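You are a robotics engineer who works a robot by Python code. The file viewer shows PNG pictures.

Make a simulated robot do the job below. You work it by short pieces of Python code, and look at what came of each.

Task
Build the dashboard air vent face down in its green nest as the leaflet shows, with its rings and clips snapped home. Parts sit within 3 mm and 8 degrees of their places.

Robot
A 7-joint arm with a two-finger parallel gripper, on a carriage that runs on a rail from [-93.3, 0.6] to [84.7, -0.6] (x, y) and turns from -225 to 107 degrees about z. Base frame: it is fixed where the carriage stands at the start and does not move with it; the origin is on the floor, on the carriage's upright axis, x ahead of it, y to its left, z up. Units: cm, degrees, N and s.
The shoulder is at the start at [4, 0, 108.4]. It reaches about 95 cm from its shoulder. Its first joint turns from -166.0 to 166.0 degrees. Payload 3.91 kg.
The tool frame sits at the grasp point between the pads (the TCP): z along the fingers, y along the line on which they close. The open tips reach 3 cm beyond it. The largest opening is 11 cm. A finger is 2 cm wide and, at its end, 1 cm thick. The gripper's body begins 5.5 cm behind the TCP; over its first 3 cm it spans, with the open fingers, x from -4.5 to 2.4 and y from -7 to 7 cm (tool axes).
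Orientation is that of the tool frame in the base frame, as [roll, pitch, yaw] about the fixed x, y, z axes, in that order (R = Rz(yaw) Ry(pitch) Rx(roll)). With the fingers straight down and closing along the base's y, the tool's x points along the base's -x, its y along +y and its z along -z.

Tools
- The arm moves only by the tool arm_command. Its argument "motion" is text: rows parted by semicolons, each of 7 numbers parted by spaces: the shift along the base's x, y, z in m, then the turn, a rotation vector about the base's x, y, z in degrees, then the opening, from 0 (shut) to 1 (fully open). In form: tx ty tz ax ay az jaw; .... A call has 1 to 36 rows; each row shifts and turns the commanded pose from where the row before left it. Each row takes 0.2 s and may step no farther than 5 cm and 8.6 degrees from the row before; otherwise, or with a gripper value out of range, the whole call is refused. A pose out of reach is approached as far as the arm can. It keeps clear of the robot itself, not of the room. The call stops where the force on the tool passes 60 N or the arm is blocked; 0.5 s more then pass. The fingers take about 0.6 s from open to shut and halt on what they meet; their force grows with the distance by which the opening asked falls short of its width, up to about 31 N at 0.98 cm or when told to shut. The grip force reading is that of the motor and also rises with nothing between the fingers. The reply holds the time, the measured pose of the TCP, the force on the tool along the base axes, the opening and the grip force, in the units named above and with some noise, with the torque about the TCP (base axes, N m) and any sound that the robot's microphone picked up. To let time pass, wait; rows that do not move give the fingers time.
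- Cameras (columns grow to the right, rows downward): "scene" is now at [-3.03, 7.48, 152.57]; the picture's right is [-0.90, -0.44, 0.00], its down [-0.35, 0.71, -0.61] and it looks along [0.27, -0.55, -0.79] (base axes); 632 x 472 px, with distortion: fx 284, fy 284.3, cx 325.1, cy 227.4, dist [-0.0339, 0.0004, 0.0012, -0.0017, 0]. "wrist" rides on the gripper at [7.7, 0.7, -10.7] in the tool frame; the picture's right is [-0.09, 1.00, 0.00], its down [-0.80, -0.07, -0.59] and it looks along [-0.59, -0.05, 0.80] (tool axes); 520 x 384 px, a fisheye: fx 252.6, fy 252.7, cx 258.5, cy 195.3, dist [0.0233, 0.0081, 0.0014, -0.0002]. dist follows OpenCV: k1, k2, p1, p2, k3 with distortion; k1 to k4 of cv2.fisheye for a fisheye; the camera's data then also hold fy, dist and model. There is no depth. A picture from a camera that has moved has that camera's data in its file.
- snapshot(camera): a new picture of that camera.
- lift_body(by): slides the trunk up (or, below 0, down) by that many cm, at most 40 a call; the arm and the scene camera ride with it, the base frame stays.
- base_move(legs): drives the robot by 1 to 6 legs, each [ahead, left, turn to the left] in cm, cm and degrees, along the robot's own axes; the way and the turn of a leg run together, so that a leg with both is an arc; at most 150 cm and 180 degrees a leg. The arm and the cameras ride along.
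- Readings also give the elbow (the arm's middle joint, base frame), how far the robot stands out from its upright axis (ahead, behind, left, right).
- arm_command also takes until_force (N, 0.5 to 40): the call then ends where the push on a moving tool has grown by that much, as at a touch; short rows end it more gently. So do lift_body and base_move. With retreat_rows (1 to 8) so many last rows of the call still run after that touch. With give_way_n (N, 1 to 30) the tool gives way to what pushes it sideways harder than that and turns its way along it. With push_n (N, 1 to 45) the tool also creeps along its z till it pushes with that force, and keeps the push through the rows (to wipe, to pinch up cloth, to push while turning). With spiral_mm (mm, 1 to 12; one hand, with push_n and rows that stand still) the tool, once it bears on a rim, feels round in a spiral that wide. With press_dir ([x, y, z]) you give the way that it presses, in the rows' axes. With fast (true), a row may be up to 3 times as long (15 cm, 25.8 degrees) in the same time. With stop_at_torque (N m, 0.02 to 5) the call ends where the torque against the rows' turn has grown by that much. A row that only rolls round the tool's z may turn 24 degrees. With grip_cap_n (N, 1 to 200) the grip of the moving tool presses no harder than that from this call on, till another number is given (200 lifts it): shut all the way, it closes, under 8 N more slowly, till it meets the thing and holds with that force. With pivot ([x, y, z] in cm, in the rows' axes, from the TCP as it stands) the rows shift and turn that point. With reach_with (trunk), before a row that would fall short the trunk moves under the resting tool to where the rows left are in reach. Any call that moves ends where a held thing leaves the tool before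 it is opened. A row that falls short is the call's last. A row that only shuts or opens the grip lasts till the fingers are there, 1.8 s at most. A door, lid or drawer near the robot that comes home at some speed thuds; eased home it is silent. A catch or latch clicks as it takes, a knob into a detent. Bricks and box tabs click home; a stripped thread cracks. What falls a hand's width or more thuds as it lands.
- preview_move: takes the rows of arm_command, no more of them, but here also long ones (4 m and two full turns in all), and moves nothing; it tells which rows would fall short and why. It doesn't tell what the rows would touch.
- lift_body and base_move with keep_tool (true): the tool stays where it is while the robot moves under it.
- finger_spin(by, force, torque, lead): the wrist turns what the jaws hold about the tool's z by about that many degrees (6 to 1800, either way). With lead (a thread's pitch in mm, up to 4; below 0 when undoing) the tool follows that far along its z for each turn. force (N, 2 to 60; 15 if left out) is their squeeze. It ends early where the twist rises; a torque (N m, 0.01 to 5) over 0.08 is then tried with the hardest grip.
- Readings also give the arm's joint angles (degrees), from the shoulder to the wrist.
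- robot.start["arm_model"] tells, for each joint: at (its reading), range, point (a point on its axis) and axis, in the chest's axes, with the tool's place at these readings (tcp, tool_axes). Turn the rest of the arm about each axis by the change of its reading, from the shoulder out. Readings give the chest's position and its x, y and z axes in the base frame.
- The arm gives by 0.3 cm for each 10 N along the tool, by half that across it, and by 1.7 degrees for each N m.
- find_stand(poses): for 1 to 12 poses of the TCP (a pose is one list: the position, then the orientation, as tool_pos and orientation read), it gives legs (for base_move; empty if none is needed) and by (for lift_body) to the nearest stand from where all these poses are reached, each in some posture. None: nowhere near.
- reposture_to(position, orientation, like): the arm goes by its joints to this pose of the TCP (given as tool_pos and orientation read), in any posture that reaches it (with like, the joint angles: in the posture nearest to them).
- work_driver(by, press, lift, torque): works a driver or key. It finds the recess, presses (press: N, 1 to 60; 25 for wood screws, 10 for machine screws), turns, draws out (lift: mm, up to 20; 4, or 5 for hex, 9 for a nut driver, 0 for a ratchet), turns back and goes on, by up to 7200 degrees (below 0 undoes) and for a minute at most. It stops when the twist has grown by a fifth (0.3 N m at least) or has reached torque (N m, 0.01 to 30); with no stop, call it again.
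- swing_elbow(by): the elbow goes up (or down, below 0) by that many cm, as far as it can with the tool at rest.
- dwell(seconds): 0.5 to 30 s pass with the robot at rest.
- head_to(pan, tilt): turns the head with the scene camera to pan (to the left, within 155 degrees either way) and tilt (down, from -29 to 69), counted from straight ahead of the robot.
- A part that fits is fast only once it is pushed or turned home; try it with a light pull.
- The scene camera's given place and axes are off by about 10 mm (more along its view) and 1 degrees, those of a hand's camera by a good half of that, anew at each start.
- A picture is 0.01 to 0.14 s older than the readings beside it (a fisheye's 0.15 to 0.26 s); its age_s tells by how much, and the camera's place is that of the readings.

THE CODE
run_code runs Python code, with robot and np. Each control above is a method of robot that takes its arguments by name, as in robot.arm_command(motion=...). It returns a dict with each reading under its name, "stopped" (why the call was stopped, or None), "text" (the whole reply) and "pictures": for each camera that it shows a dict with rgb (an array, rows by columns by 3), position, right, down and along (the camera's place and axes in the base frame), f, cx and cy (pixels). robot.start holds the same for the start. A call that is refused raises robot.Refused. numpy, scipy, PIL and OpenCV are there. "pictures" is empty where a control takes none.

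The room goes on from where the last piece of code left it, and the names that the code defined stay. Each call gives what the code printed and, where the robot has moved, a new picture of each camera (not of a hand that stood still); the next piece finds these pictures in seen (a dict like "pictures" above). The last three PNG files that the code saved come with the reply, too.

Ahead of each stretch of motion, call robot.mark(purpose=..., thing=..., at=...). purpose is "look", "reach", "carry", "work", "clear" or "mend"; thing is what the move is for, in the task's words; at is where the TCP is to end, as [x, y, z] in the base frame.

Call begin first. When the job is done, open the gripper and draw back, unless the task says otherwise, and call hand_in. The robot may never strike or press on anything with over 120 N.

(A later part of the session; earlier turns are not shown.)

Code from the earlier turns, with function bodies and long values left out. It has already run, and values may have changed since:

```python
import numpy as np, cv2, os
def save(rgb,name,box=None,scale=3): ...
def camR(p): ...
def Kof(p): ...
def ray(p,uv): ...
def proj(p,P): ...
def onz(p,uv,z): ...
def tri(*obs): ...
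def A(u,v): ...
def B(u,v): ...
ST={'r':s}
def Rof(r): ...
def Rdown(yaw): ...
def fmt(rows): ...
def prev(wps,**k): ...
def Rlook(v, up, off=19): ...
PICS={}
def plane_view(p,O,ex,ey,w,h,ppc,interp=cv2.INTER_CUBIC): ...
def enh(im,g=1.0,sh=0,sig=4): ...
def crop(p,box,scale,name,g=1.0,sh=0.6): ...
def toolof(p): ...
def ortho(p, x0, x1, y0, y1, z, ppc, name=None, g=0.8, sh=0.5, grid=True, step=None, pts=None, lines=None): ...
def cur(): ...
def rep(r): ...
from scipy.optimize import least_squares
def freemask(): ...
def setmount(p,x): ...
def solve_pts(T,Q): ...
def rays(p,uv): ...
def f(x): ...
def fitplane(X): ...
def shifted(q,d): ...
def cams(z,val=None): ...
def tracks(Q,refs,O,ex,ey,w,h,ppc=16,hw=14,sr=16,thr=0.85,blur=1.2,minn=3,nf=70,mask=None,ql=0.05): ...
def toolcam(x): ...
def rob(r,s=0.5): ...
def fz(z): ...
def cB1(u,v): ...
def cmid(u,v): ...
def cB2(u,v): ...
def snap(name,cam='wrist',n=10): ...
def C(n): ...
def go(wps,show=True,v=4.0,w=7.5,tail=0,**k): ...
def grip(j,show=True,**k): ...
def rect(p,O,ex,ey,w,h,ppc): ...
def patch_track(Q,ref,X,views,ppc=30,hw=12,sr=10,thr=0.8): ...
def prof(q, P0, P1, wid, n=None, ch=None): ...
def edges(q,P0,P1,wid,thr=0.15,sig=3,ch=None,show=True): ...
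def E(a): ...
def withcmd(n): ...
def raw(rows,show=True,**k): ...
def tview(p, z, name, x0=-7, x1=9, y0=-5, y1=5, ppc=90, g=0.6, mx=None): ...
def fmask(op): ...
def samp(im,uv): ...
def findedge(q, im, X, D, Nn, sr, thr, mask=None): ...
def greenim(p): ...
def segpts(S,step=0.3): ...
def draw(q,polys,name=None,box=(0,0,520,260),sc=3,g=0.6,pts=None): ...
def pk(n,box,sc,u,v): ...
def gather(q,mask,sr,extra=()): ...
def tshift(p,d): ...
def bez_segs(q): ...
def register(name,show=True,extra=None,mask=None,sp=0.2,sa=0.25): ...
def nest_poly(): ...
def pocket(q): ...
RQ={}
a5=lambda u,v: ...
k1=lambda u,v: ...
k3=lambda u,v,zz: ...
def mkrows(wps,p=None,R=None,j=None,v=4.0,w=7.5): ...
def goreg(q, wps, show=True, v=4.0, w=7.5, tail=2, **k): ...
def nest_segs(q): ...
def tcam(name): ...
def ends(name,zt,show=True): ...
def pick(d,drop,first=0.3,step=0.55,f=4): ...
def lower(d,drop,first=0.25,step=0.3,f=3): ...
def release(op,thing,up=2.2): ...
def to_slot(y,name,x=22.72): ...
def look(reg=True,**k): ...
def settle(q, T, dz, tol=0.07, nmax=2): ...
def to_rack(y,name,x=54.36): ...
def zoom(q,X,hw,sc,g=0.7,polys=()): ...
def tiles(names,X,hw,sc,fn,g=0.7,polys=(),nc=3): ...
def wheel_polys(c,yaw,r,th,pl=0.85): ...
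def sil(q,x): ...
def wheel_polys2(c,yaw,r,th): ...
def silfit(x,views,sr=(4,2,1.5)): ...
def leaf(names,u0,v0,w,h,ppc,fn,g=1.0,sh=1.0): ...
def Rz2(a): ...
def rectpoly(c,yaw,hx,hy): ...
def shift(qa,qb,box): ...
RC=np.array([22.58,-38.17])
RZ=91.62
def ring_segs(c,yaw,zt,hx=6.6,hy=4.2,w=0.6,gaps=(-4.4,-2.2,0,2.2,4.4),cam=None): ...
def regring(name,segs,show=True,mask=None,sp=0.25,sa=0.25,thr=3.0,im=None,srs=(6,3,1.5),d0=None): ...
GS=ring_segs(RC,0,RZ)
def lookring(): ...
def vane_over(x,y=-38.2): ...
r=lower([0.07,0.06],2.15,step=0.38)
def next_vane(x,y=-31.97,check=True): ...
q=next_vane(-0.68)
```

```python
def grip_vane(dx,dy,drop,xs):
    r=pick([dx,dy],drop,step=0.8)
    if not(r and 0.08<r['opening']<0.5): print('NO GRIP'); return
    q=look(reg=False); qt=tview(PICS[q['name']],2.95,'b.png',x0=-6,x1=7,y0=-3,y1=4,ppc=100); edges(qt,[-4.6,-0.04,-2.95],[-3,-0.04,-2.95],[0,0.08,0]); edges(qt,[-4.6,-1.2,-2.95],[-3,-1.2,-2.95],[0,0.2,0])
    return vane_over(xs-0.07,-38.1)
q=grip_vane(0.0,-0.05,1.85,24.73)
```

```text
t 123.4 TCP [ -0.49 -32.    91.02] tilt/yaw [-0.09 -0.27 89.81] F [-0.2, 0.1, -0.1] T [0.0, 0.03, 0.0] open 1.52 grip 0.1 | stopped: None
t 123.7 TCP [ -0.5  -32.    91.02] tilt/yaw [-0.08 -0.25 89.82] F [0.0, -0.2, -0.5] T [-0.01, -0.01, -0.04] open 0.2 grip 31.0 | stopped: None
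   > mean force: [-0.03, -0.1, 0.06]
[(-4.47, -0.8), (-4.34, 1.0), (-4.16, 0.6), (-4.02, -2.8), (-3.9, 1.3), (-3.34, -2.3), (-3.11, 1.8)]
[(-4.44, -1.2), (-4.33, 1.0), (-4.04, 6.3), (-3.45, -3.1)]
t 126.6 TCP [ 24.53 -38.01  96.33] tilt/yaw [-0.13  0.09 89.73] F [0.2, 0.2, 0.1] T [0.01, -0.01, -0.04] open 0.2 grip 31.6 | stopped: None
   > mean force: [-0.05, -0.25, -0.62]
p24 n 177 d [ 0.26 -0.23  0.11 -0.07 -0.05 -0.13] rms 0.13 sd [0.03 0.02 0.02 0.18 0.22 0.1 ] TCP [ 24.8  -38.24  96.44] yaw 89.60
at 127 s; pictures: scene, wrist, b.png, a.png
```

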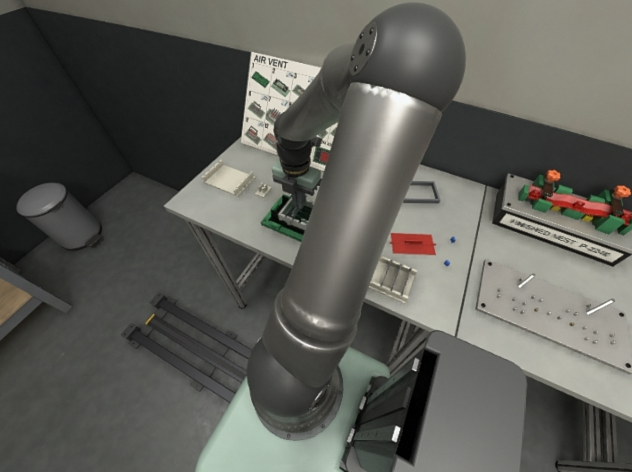

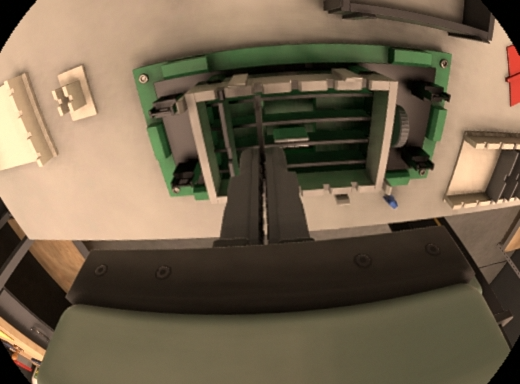

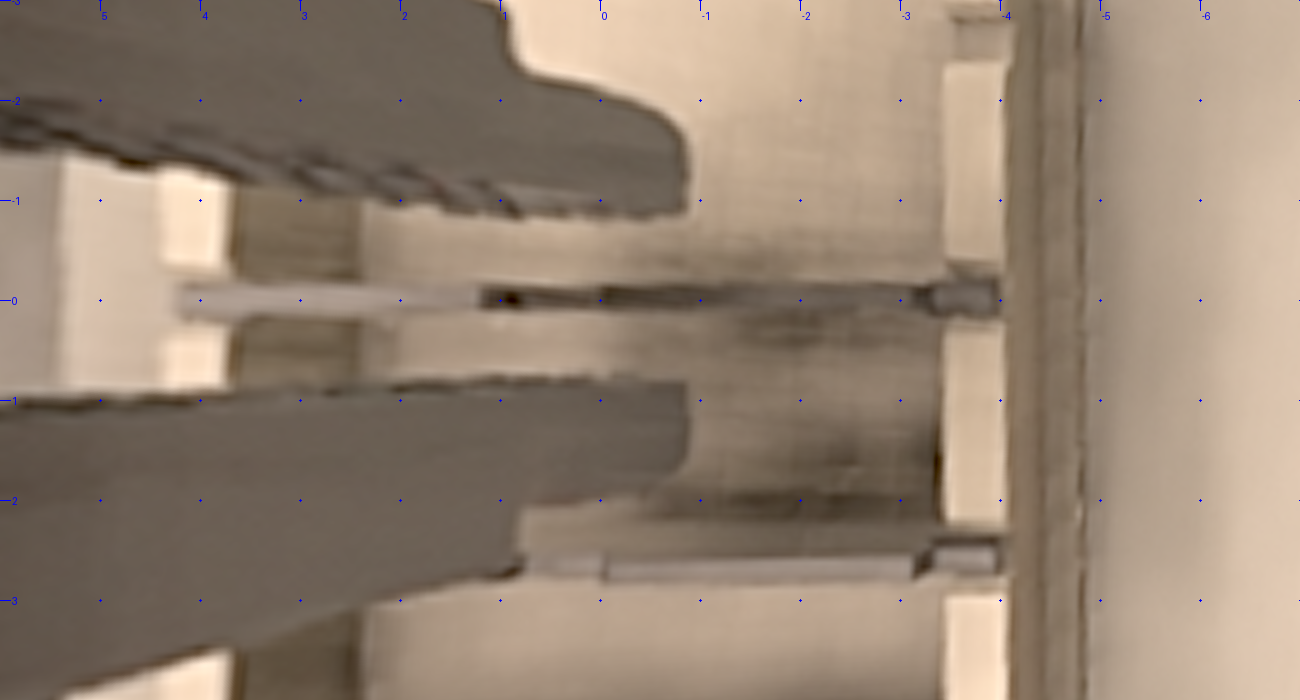

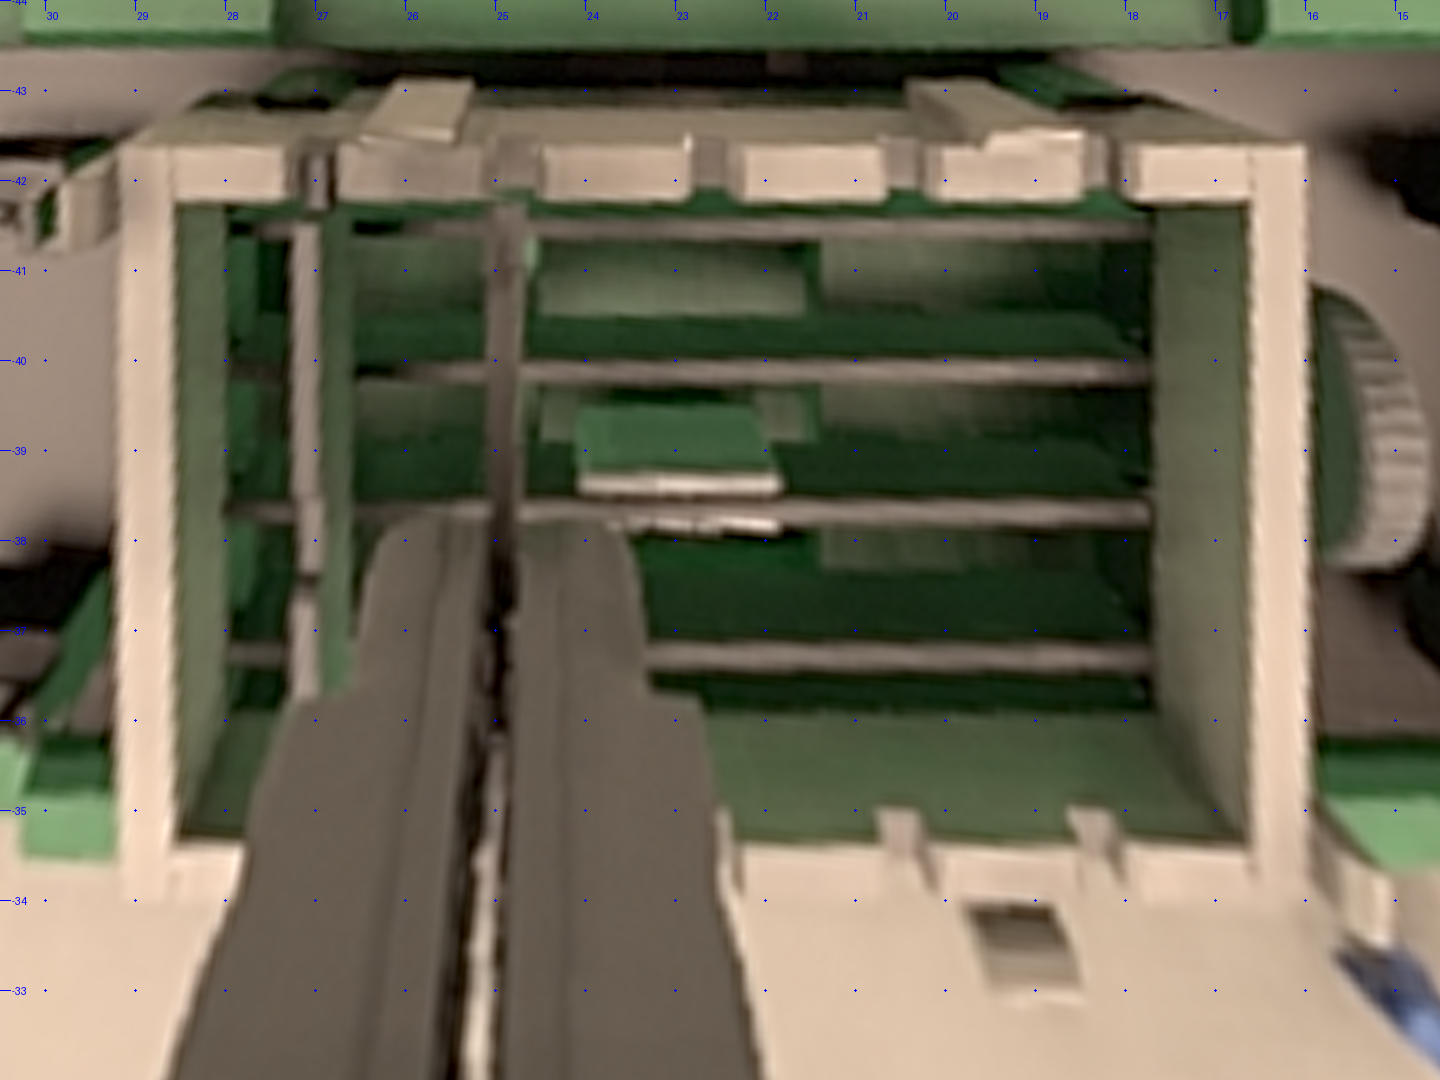

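```python
def set_vane(d,q,zs=94.67):
    r=lower(d,q['tcp'][2]-zs+0.4,step=0.38)
    q=lookring(); ortho(q,14.5,30.5,-44,-32,RZ,90,'c.png',g=0.7,step=1)
    return q, q['tcp'][2]<zs+0.25
q,ok=set_vane([-0.07,-0.03,0.4],q)
if ok: q=next_vane(-3.2,check=False)
```

```text
t 129.0 TCP [ 24.5  -38.18  94.67] tilt/yaw [-0.11  0.13 90.33] F [0.1, 0.2, 0.3] T [-0.03, 0.01, -0.03] open 0.2 grip 30.7 | stopped: None
   > mean force: [0.01, -0.4, 0.05]
   > a touch in row 7; it went on from row 8
p25 n 177 d [ 0.19 -0.05  0.06 -0.08 -0.01 -0.31] rms 0.13 sd [0.02 0.01 0.02 0.17 0.22 0.09] TCP [ 24.69 -38.23  94.74] yaw 90.01
t 132.7 TCP [ -3.12 -31.97  93.  ] tilt/yaw [-0.09 -0.12 90.24] F [0.1, 0.7, -0.1] T [-0.01, -0.01, -0.01] open 1.49 grip 0.2 | stopped: None
   > mean force: [-0.46, 0.17, -0.35]
4.74747211244231 [149.1, 22.6, 51.5, 139.2, -35.0, 31.3, -159.1]
[(-0.38, -8.1), (-0.1, 2.0), (0.07, -3.1), (0.22, 6.3), (0.37, 4.1)]
at 133 s; pictures: scene, wrist, c.png, a.png
```

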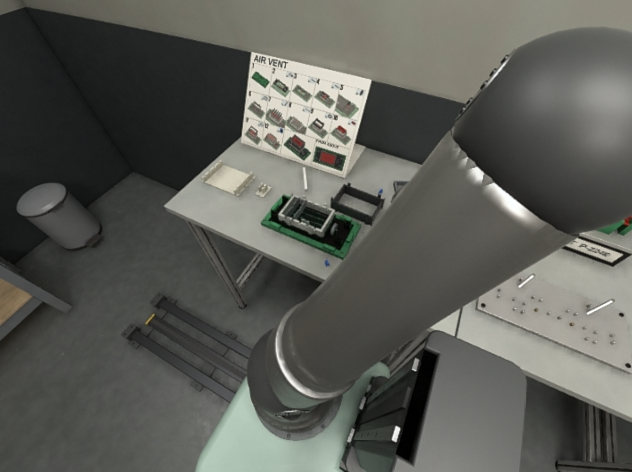

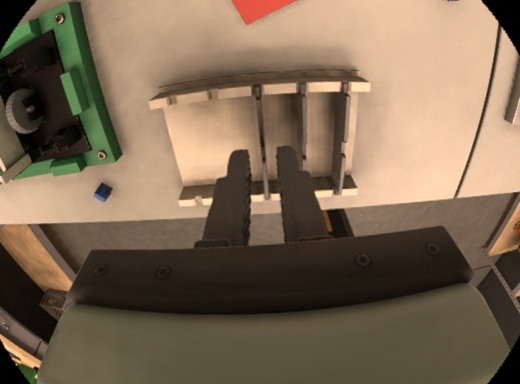

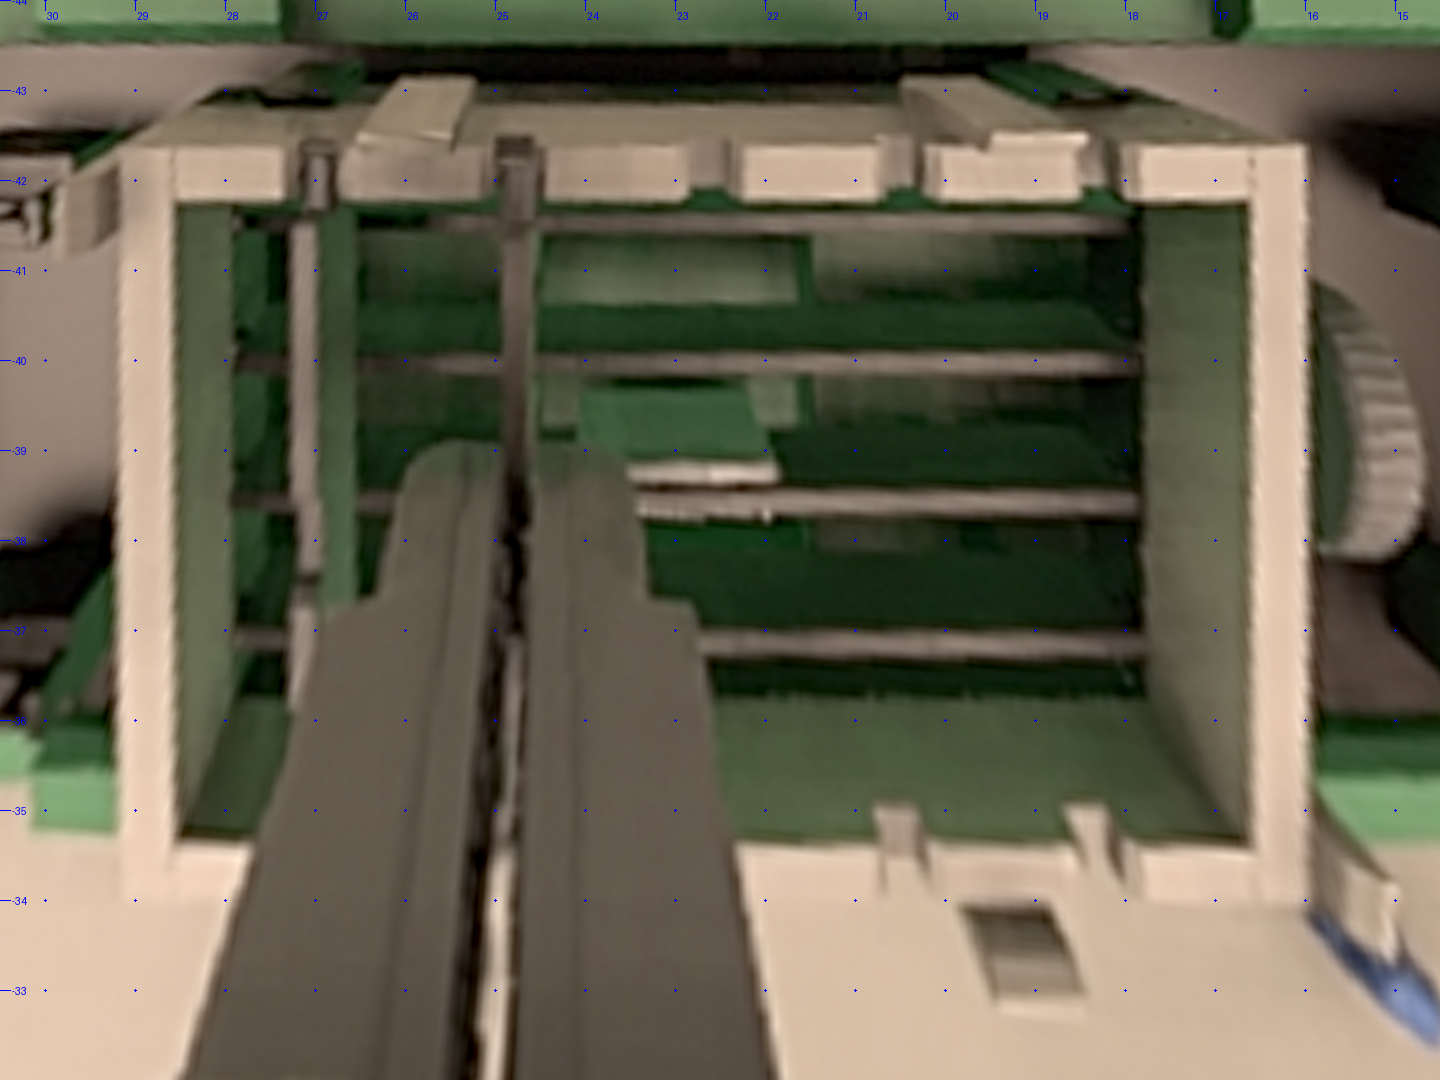

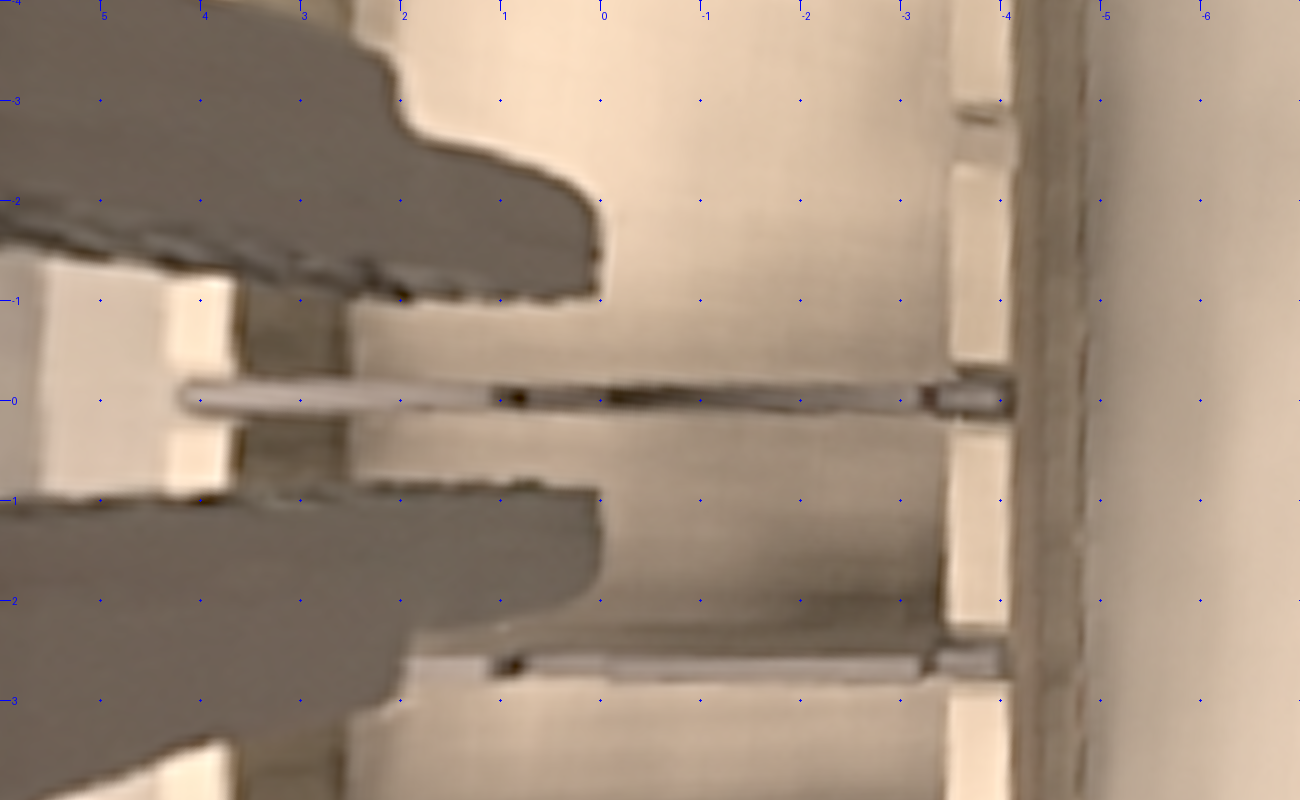

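```python
prev([([-8.4,-32,95],Rdown(90),None),([-8.4,-32,91.1],None,None)])
def vane_inhand(q):
    qt=tcam(q['name']); e=edges(qt,[-4.4,-0.04,-2.95],[-3.5,-0.04,-2.95],[0,0.08,0]); return e
q=grip_vane(0.0,0.03,1.8,22.45); vane_inhand(q)
```

```text
would fall short: row 3 (row 3: the arm would meet the robot's body; short by 3.8 cm and 0.0 degrees; another posture of the arm reaches the last pose; with reach_with the robot looks for a place from which the rows are in reach)
t 134.0 TCP [ -3.26 -31.89  91.24] tilt/yaw [-0.23 -0.15 90.36] F [-0.7, -0.2, 0.2] T [0.0, -0.02, -0.03] open 1.49 grip 0.2 | stopped: None
t 134.5 TCP [ -3.23 -31.69  91.16] tilt/yaw [-0.14 -0.16 89.82] F [0.8, -0.5, -0.2] T [-0.03, 0.02, 0.01] open 0.22 grip 30.2 | stopped: None
   > mean force: [0.59, -0.22, 0.2]
[(-4.5, 1.1), (-4.31, -1.3), (-4.1, 2.0), (-3.86, -0.7), (-3.55, -2.1), (-3.31, 2.1)]
[(-4.49, 1.1), (-4.23, 6.0), (-3.64, -5.1)]
t 137.4 TCP [ 22.55 -38.33  96.44] tilt/yaw [ 0.11 -0.07 90.29] F [-0.3, 0.5, 0.6] T [0.0, 0.03, -0.03] open 0.17 grip 30.8 | stopped: None
   > mean force: [0.4, 0.06, -0.29]
p28 n 175 d [ 0.2  -0.2   0.05 -0.   -0.04 -0.25] rms 0.15 sd [0.03 0.02 0.01 0.18 0.2  0.1 ] TCP [ 22.75 -38.53  96.49] yaw 90.04
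[(-4.34, 0.7), (-4.18, -3.0), (-4.04, 0.6)]
at 137 s; pictures: scene, wrist, b.png, a.png
```

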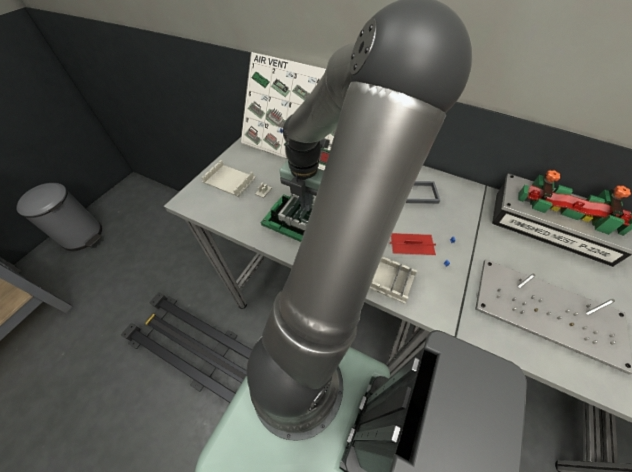

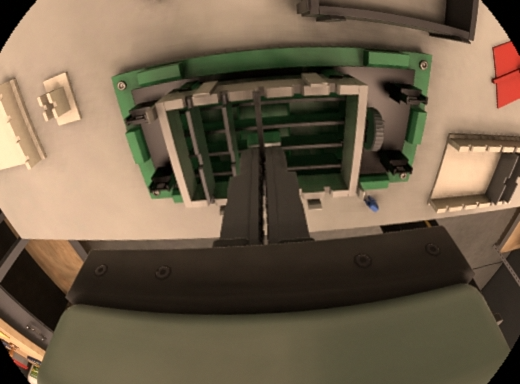

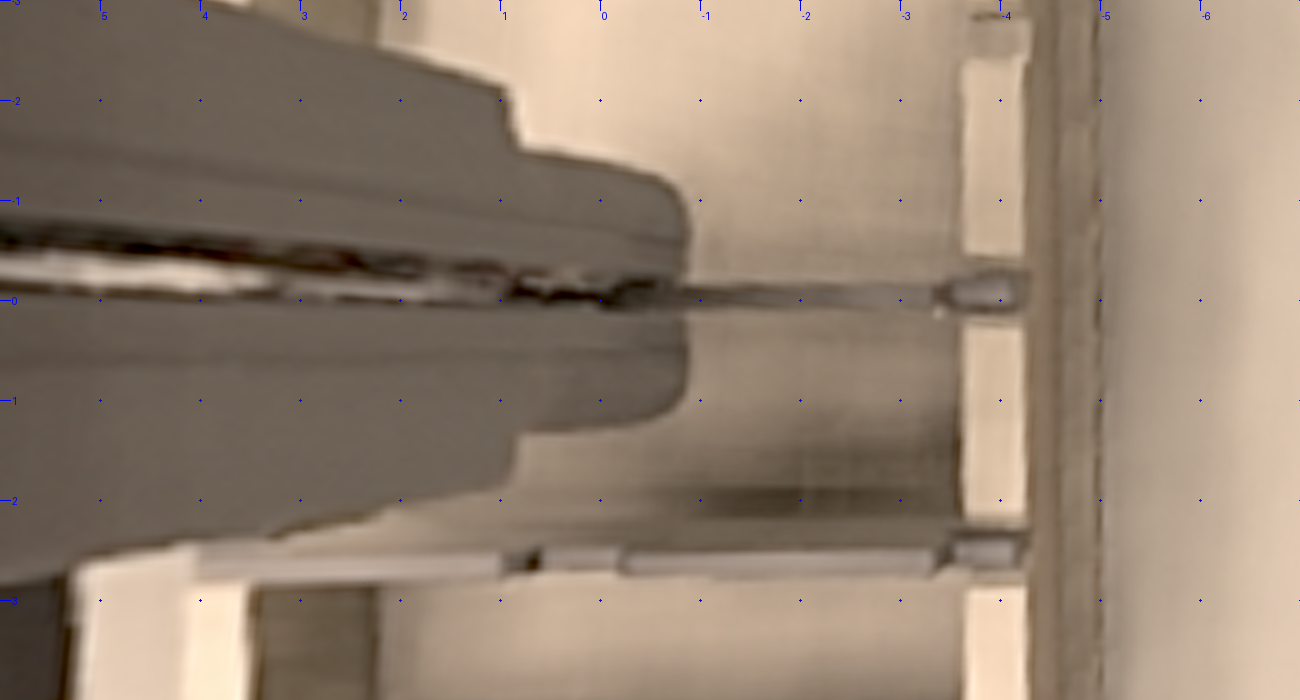

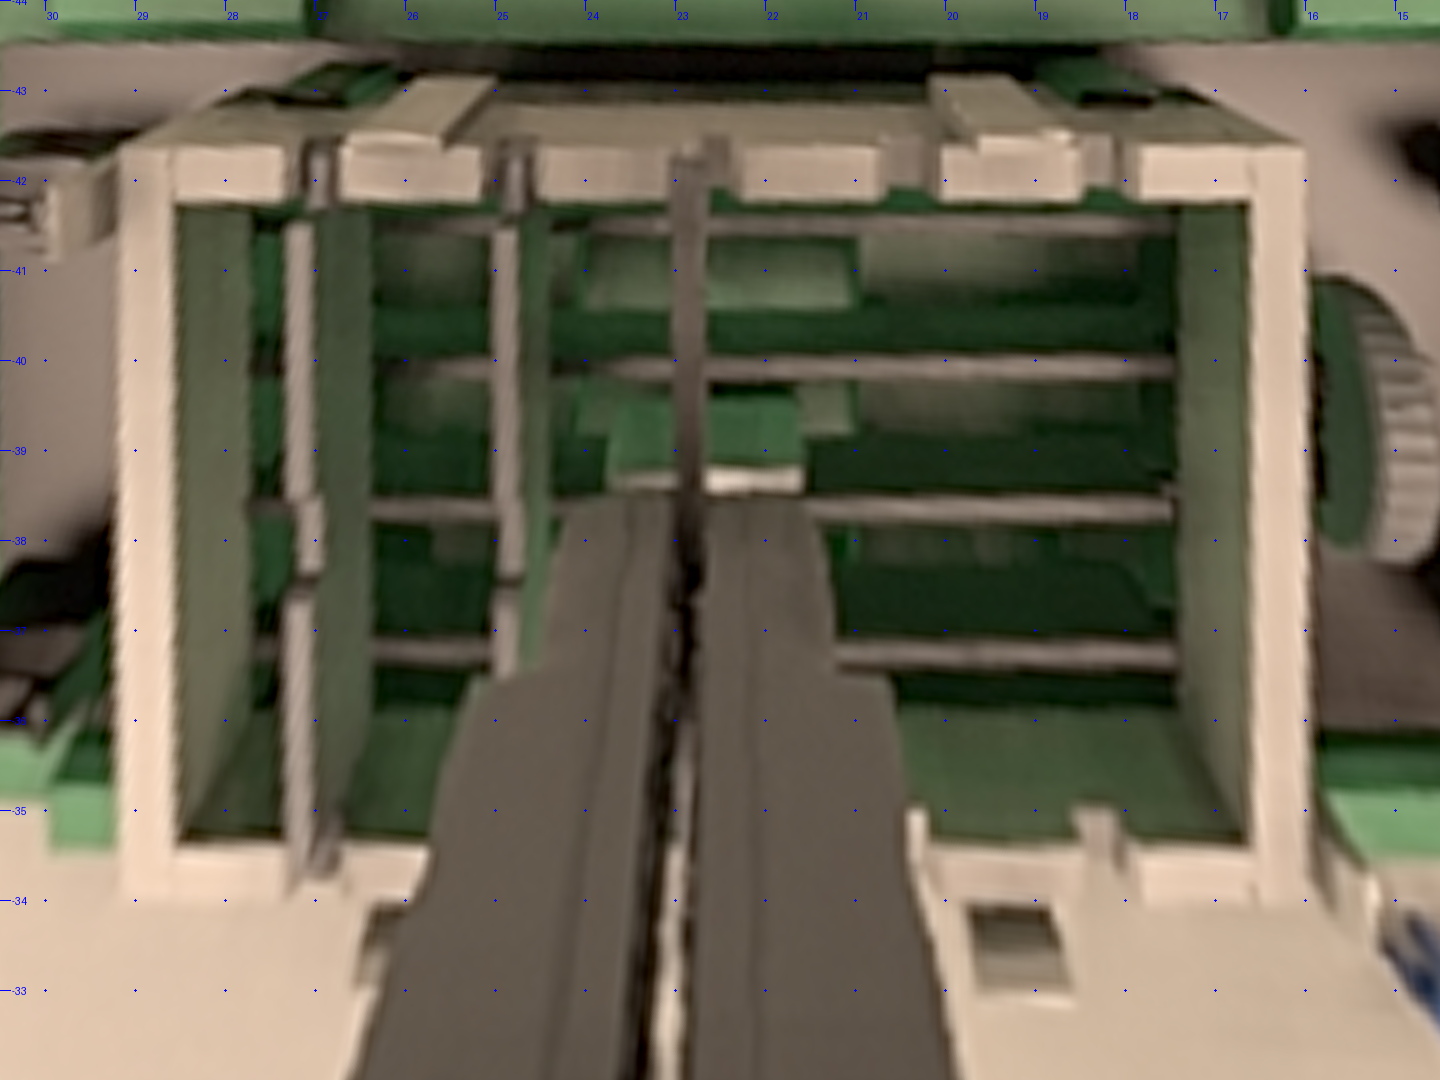

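```python
T=np.array([22.53,-38.07]); e=T-q['tcp'][:2]
raw([[e[0],e[1],-0.15],[0,0,0],[0,0,0]],show=False); q=lookring()
e=T-q['tcp'][:2]; print(e)
q,ok=set_vane(e*(abs(e)>0.04),q); print(ok)
```

```text
p29 n 178 d [ 0.15 -0.24  0.22 -0.05 -0.05 -0.33] rms 0.15 sd [0.03 0.01 0.01 0.18 0.19 0.1 ] TCP [ 22.48 -38.09  96.34] yaw 89.99
[0.05 0.02]
t 140.3 TCP [ 22.22 -37.89  94.75] tilt/yaw [ 0.05 -0.14 90.28] F [-0.2, -0.6, -0.1] T [0.02, 0.01, -0.01] open 0.17 grip 31.2 | stopped: None
   > mean force: [0.31, 0.27, -0.12]
   > a touch in row 6; it went on from row 7
p30 n 176 d [ 0.24 -0.17  0.06 -0.04 -0.05 -0.32] rms 0.15 sd [0.02 0.01 0.01 0.16 0.18 0.09] TCP [ 22.46 -38.06  94.81] yaw 89.96
True
at 140 s; pictures: scene, wrist, c.png
```

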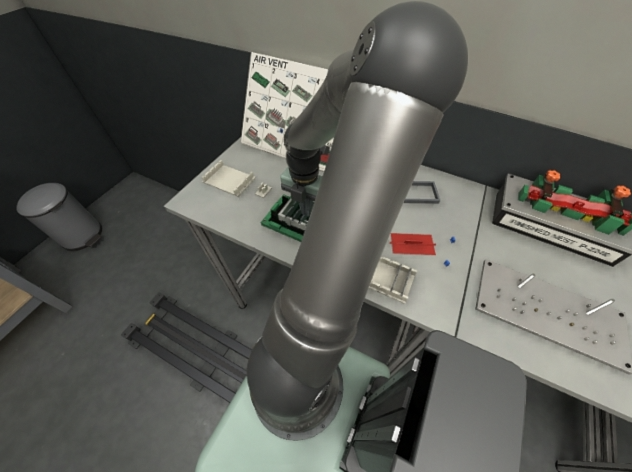

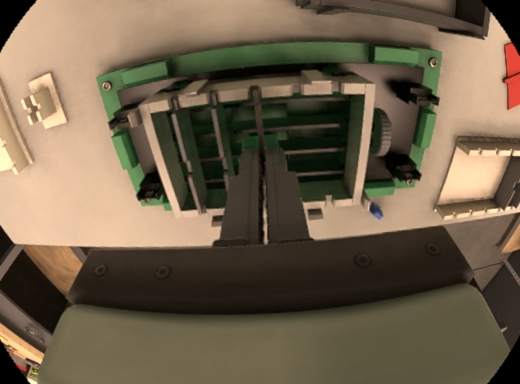

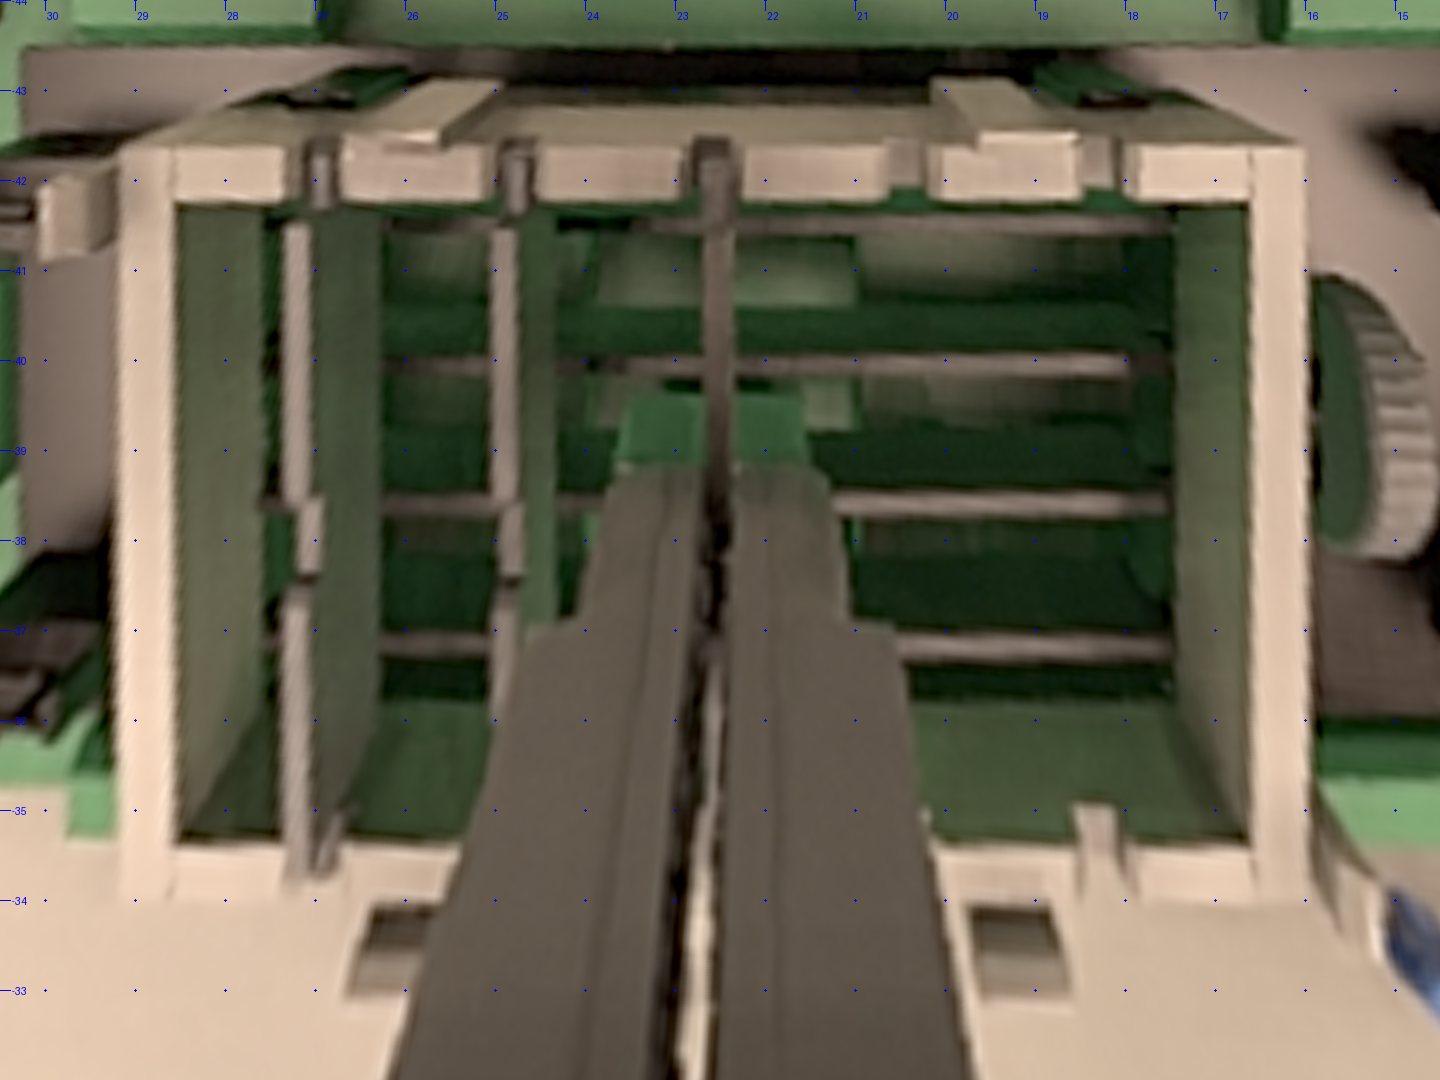

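```python
release(0.8,'vane')
t,R=cur()
go([(t+[0,0,1.6],None,None,1.6),(t+[0,1,3.0],None,1.5/11)],show=False)
robot.mark(purpose='reach',thing='vane',at=[-5.8,-31.97,91.2])
r=robot.base_move(legs=[[-22,0,0]]); ST['r']=r; print(r['text'])
x,y=-5.8,-31.97
go([([x+1,y-0.5,96],Rdown(90),None),([x,y,94.4],None,None),([x,y,93.0],None,None,0.7)],tail=2)
q=look(reg=False); zz=q['tcp'][2]-88.25
qt=tview(PICS[q['name']],zz,'a.png',x0=-6,x1=7,y0=-4,y1=4,ppc=100); print(zz,ST['r']['joint angles'])
edges(qt,[-3.75,-1.0,-zz],[-3.75,1.0,-zz],[0.1,0,0])
```

```text
time_s: 143.7
tool_pos: [0.77, -36.66, 97.64]
orientation: [179.9, 0.1, -89.6]
contact_force: [-0.3, 0.0, 0.7]
torque: [0.0, 0.0, -0.01]
opening: 1.48
grip_force: 0.1
joint angles: [107.4, 26.4, 52.1, 122.4, -29.8, 44.8, -126.6]
elbow: [-20.63, -18.77, 141.51]
trunk travel left (down, up): [-52.9, 6.1]
robot x, y, heading: [-21.86, 0.27, 0.2]
stands out: [127.2, 93.0, 22.0, 47.2]
chest position: [-21.42, 0.15, 108.42]
chest axes: [[1.0, 0.0014, 0.0001], [-0.0014, 1.0, 0.0001], [-0.0001, -0.0001, 1.0]]
head pan, tilt: [-63.7, 52.4]
t 145.2 TCP [ -5.74 -31.94  92.95] tilt/yaw [ 0.07 -0.21 90.34] F [0.2, 0.6, -0.8] T [0.02, -0.02, 0.01] open 1.48 grip 0.1 | stopped: None
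   > mean force: [0.21, 0.65, 0.25]
4.69766454531657 [113.1, 23.5, 48.4, 136.4, -33.7, 32.3, -128.0]
[(-0.33, -4.5), (-0.18, -2.7), (0.1, -2.3), (0.23, 8.1)]
at 145 s; pictures: scene, wrist, a.png
```

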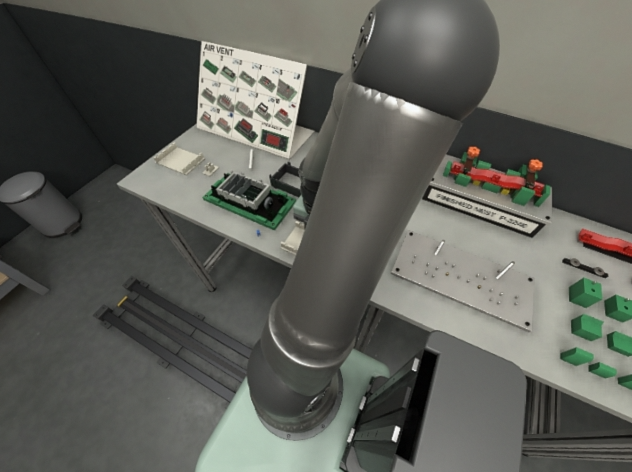

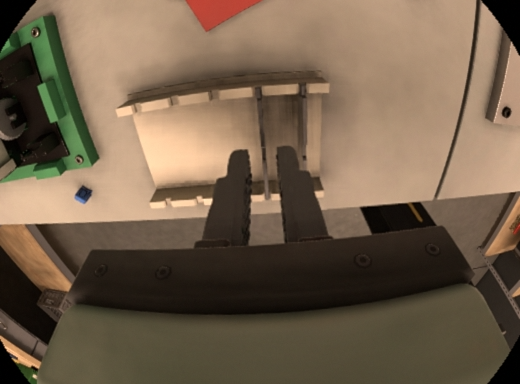

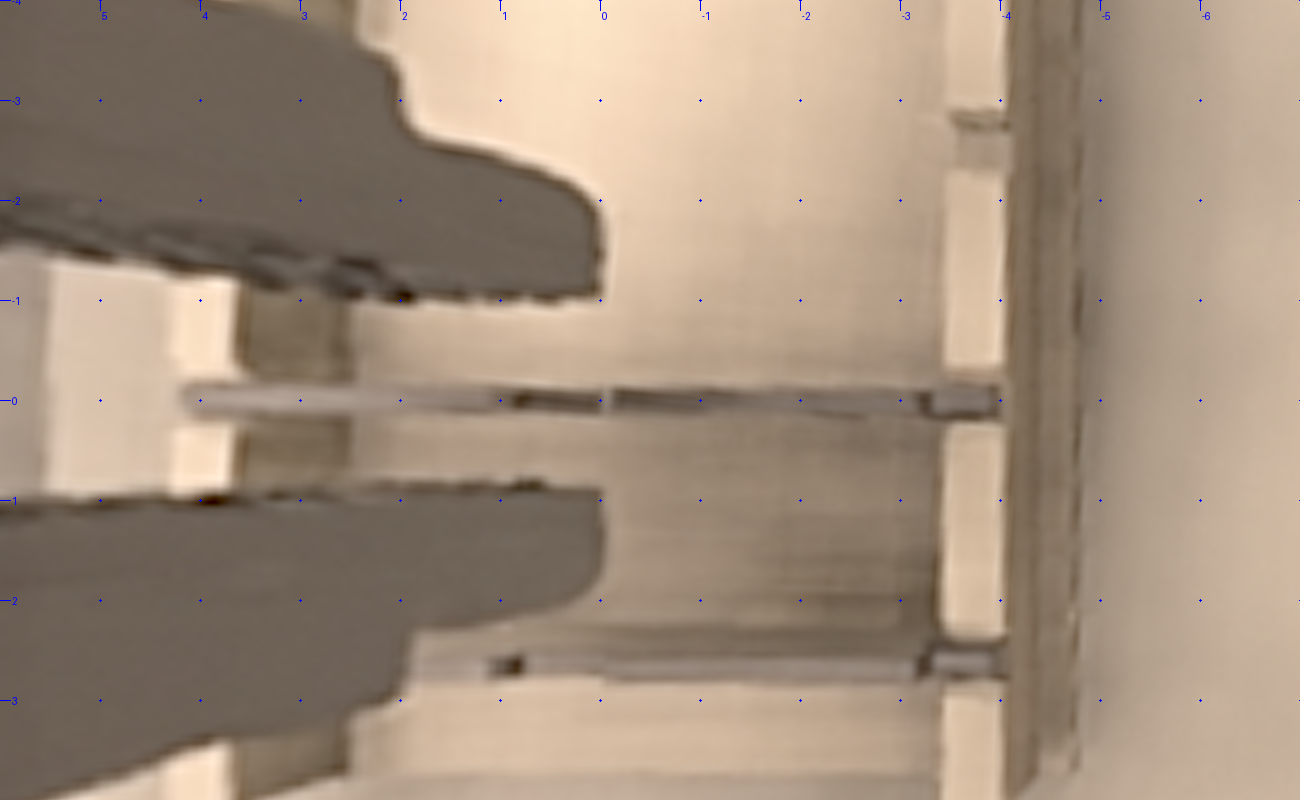

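```python
print(cur())
```

```text
(array([ -5.74, -31.94,  92.95]), Rotation.from_matrix(array([[ 0.01, -1.  , -0.  ],
                            [-1.  , -0.01,  0.  ],
                            [-0.  ,  0.  , -1.  ]])))
at 145 s; pictures: none, as the robot has not moved
```

```python
robot.mark(purpose='reach',thing='vane',at=[-5.74,-31.9,91.1])
q=grip_vane(0.0,0.05,1.85,20.33); vane_inhand(q)
```

```text
t 146.4 TCP [ -5.73 -31.76  91.15] tilt/yaw [ 0.1  -0.18 90.35] F [0.0, -0.8, 0.3] T [0.01, 0.02, 0.03] open 1.48 grip 0.1 | stopped: None
t 146.9 TCP [ -5.79 -31.81  91.19] tilt/yaw [ 0.18 -0.15 89.75] F [0.2, 0.0, 0.9] T [-0.01, 0.05, -0.01] open 0.18 grip 30.7 | stopped: None
   > mean force: [-0.28, -0.02, 0.14]
[(-4.57, -0.5), (-4.45, 1.0), (-4.29, 0.4), (-4.14, -2.3), (-4.03, 2.0), (-3.91, -0.5), (-3.48, -1.7), (-3.25, 1.3)]
[(-4.56, -1.0), (-4.45, 1.0), (-4.17, 6.2), (-3.58, -5.4)]
t 149.8 TCP [ 20.39 -38.11  96.17] tilt/yaw [-0.04  0.28 90.38] F [0.4, 0.5, -0.1] T [-0.05, 0.0, -0.01] open 0.18 grip 31.1 | stopped: None
   > mean force: [0.1, -0.67, 0.03]
p33 n 173 d [ 0.11 -0.33  0.19 -0.02  0.03 -0.29] rms 0.14 sd [0.03 0.02 0.02 0.18 0.21 0.1 ] TCP [ 20.5  -38.44  96.36] yaw 90.10
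[(-4.34, 0.7), (-4.15, -3.3), (-4.03, 2.8), (-3.52, -0.7)]
at 150 s; pictures: scene, wrist, b.png, a.png
```

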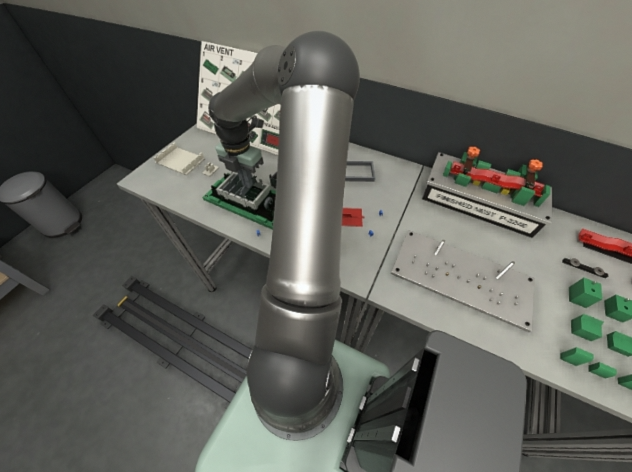

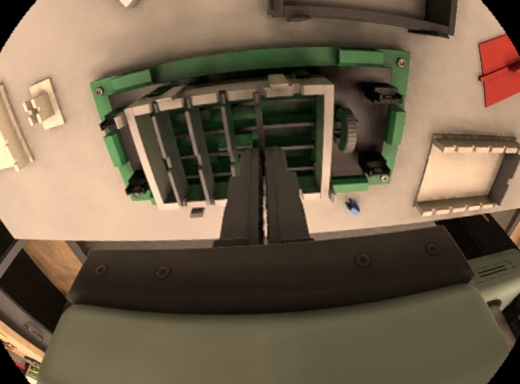

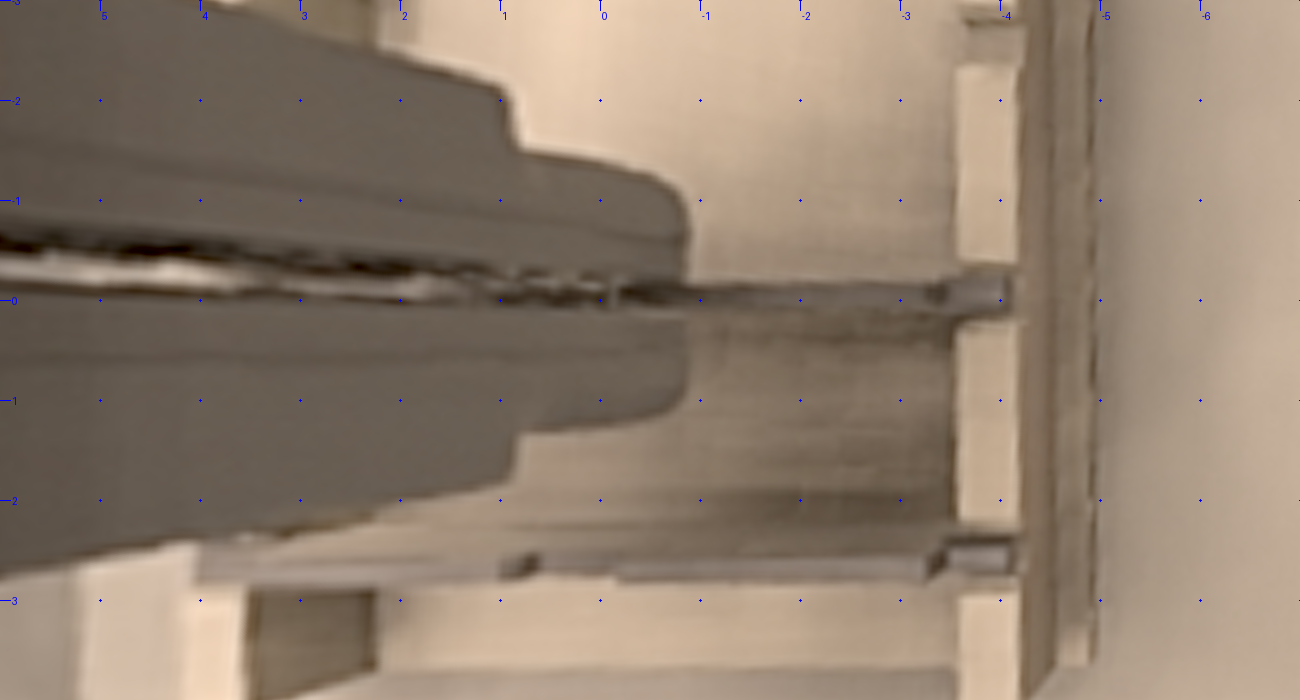

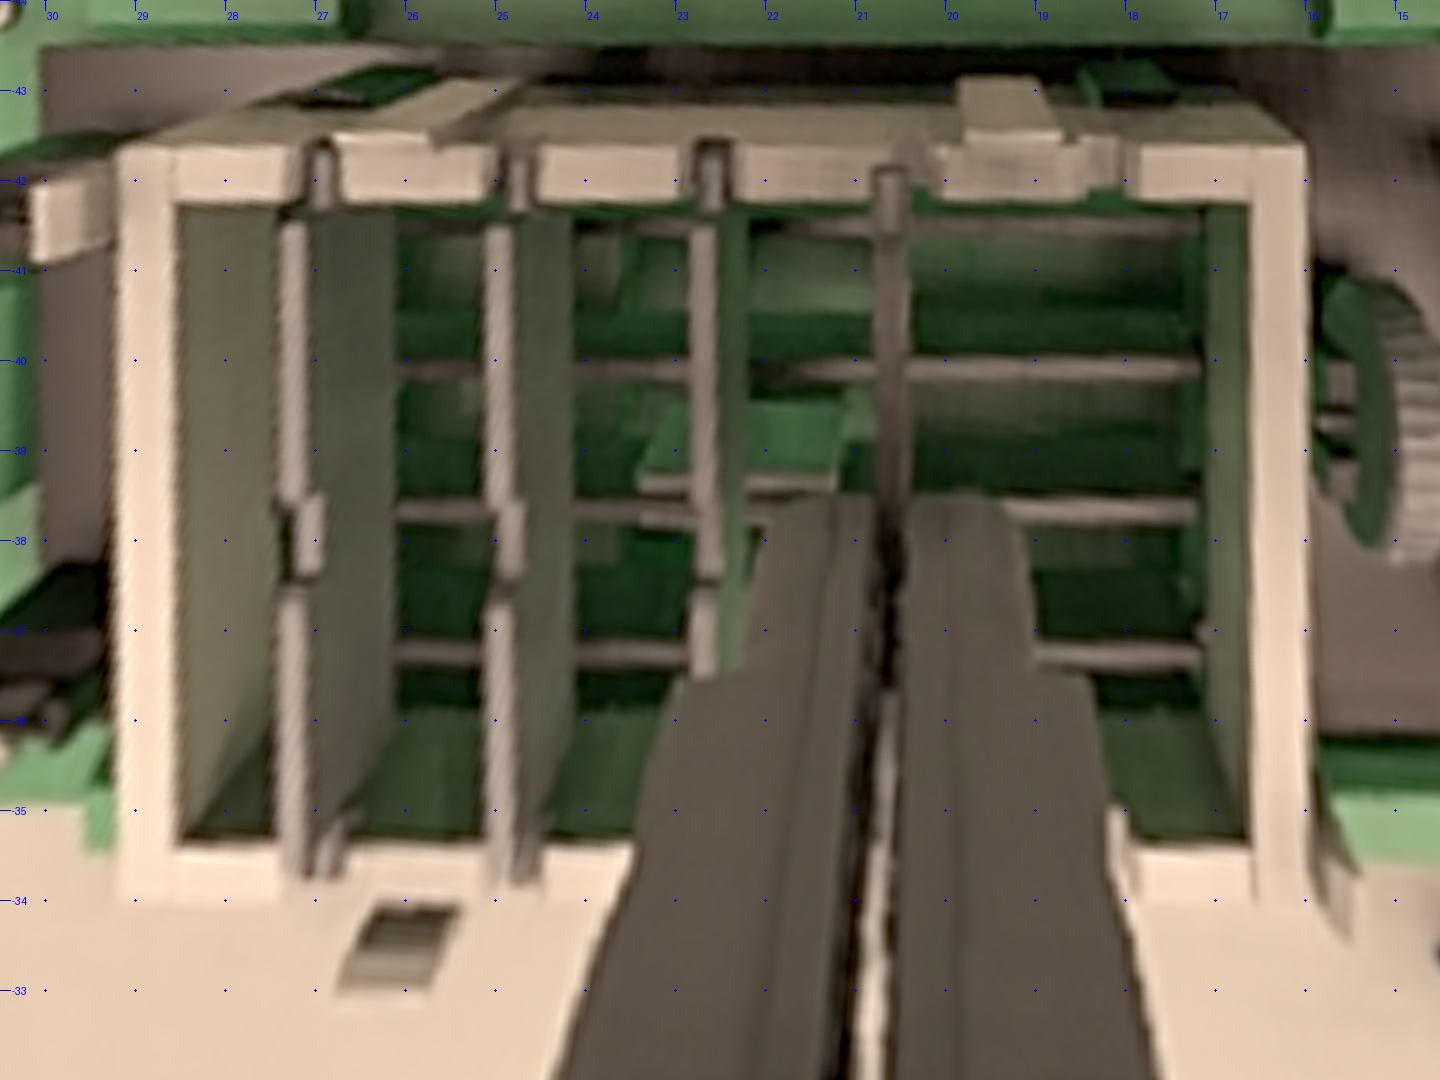

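```python
raw([[-0.17,0.22,-0.05],[0,0,0],[0,0,0]],until_force=3)
q=lookring()
d=np.array([20.33,-38.21])-q['tcp'][:2]; print(d)
if np.abs(d).max()<0.15:
    q,ok=set_vane(list(d),q); print(ok)
```

```text
t 150.6 TCP [ 20.11 -38.    96.14] tilt/yaw [-0.06  0.24 90.31] F [-0.4, -0.1, 0.2] T [-0.02, 0.04, 0.04] open 0.18 grip 31.3 | stopped: None
   > mean force: [-0.01, -0.06, -0.07]
p34 n 176 d [ 0.25 -0.23  0.14 -0.02 -0.02 -0.25] rms 0.14 sd [0.03 0.02 0.02 0.18 0.21 0.09] TCP [ 20.36 -38.23  96.28] yaw 90.05
[-0.03  0.02]
t 152.8 TCP [ 20.18 -38.12  94.72] tilt/yaw [-0.07  0.2  90.34] F [1.8, 0.6, -0.2] T [-0.01, -0.02, -0.01] open 0.18 grip 31.1 | stopped: None
   > mean force: [-0.08, -0.2, 0.03]
   > a touch in row 6; it went on from row 7
p35 n 173 d [ 0.19 -0.12  0.17 -0.03 -0.02 -0.37] rms 0.17 sd [0.02 0.01 0.02 0.17 0.21 0.09] TCP [ 20.36 -38.24  94.89] yaw 89.97
True
at 153 s; pictures: scene, wrist, c.png
```

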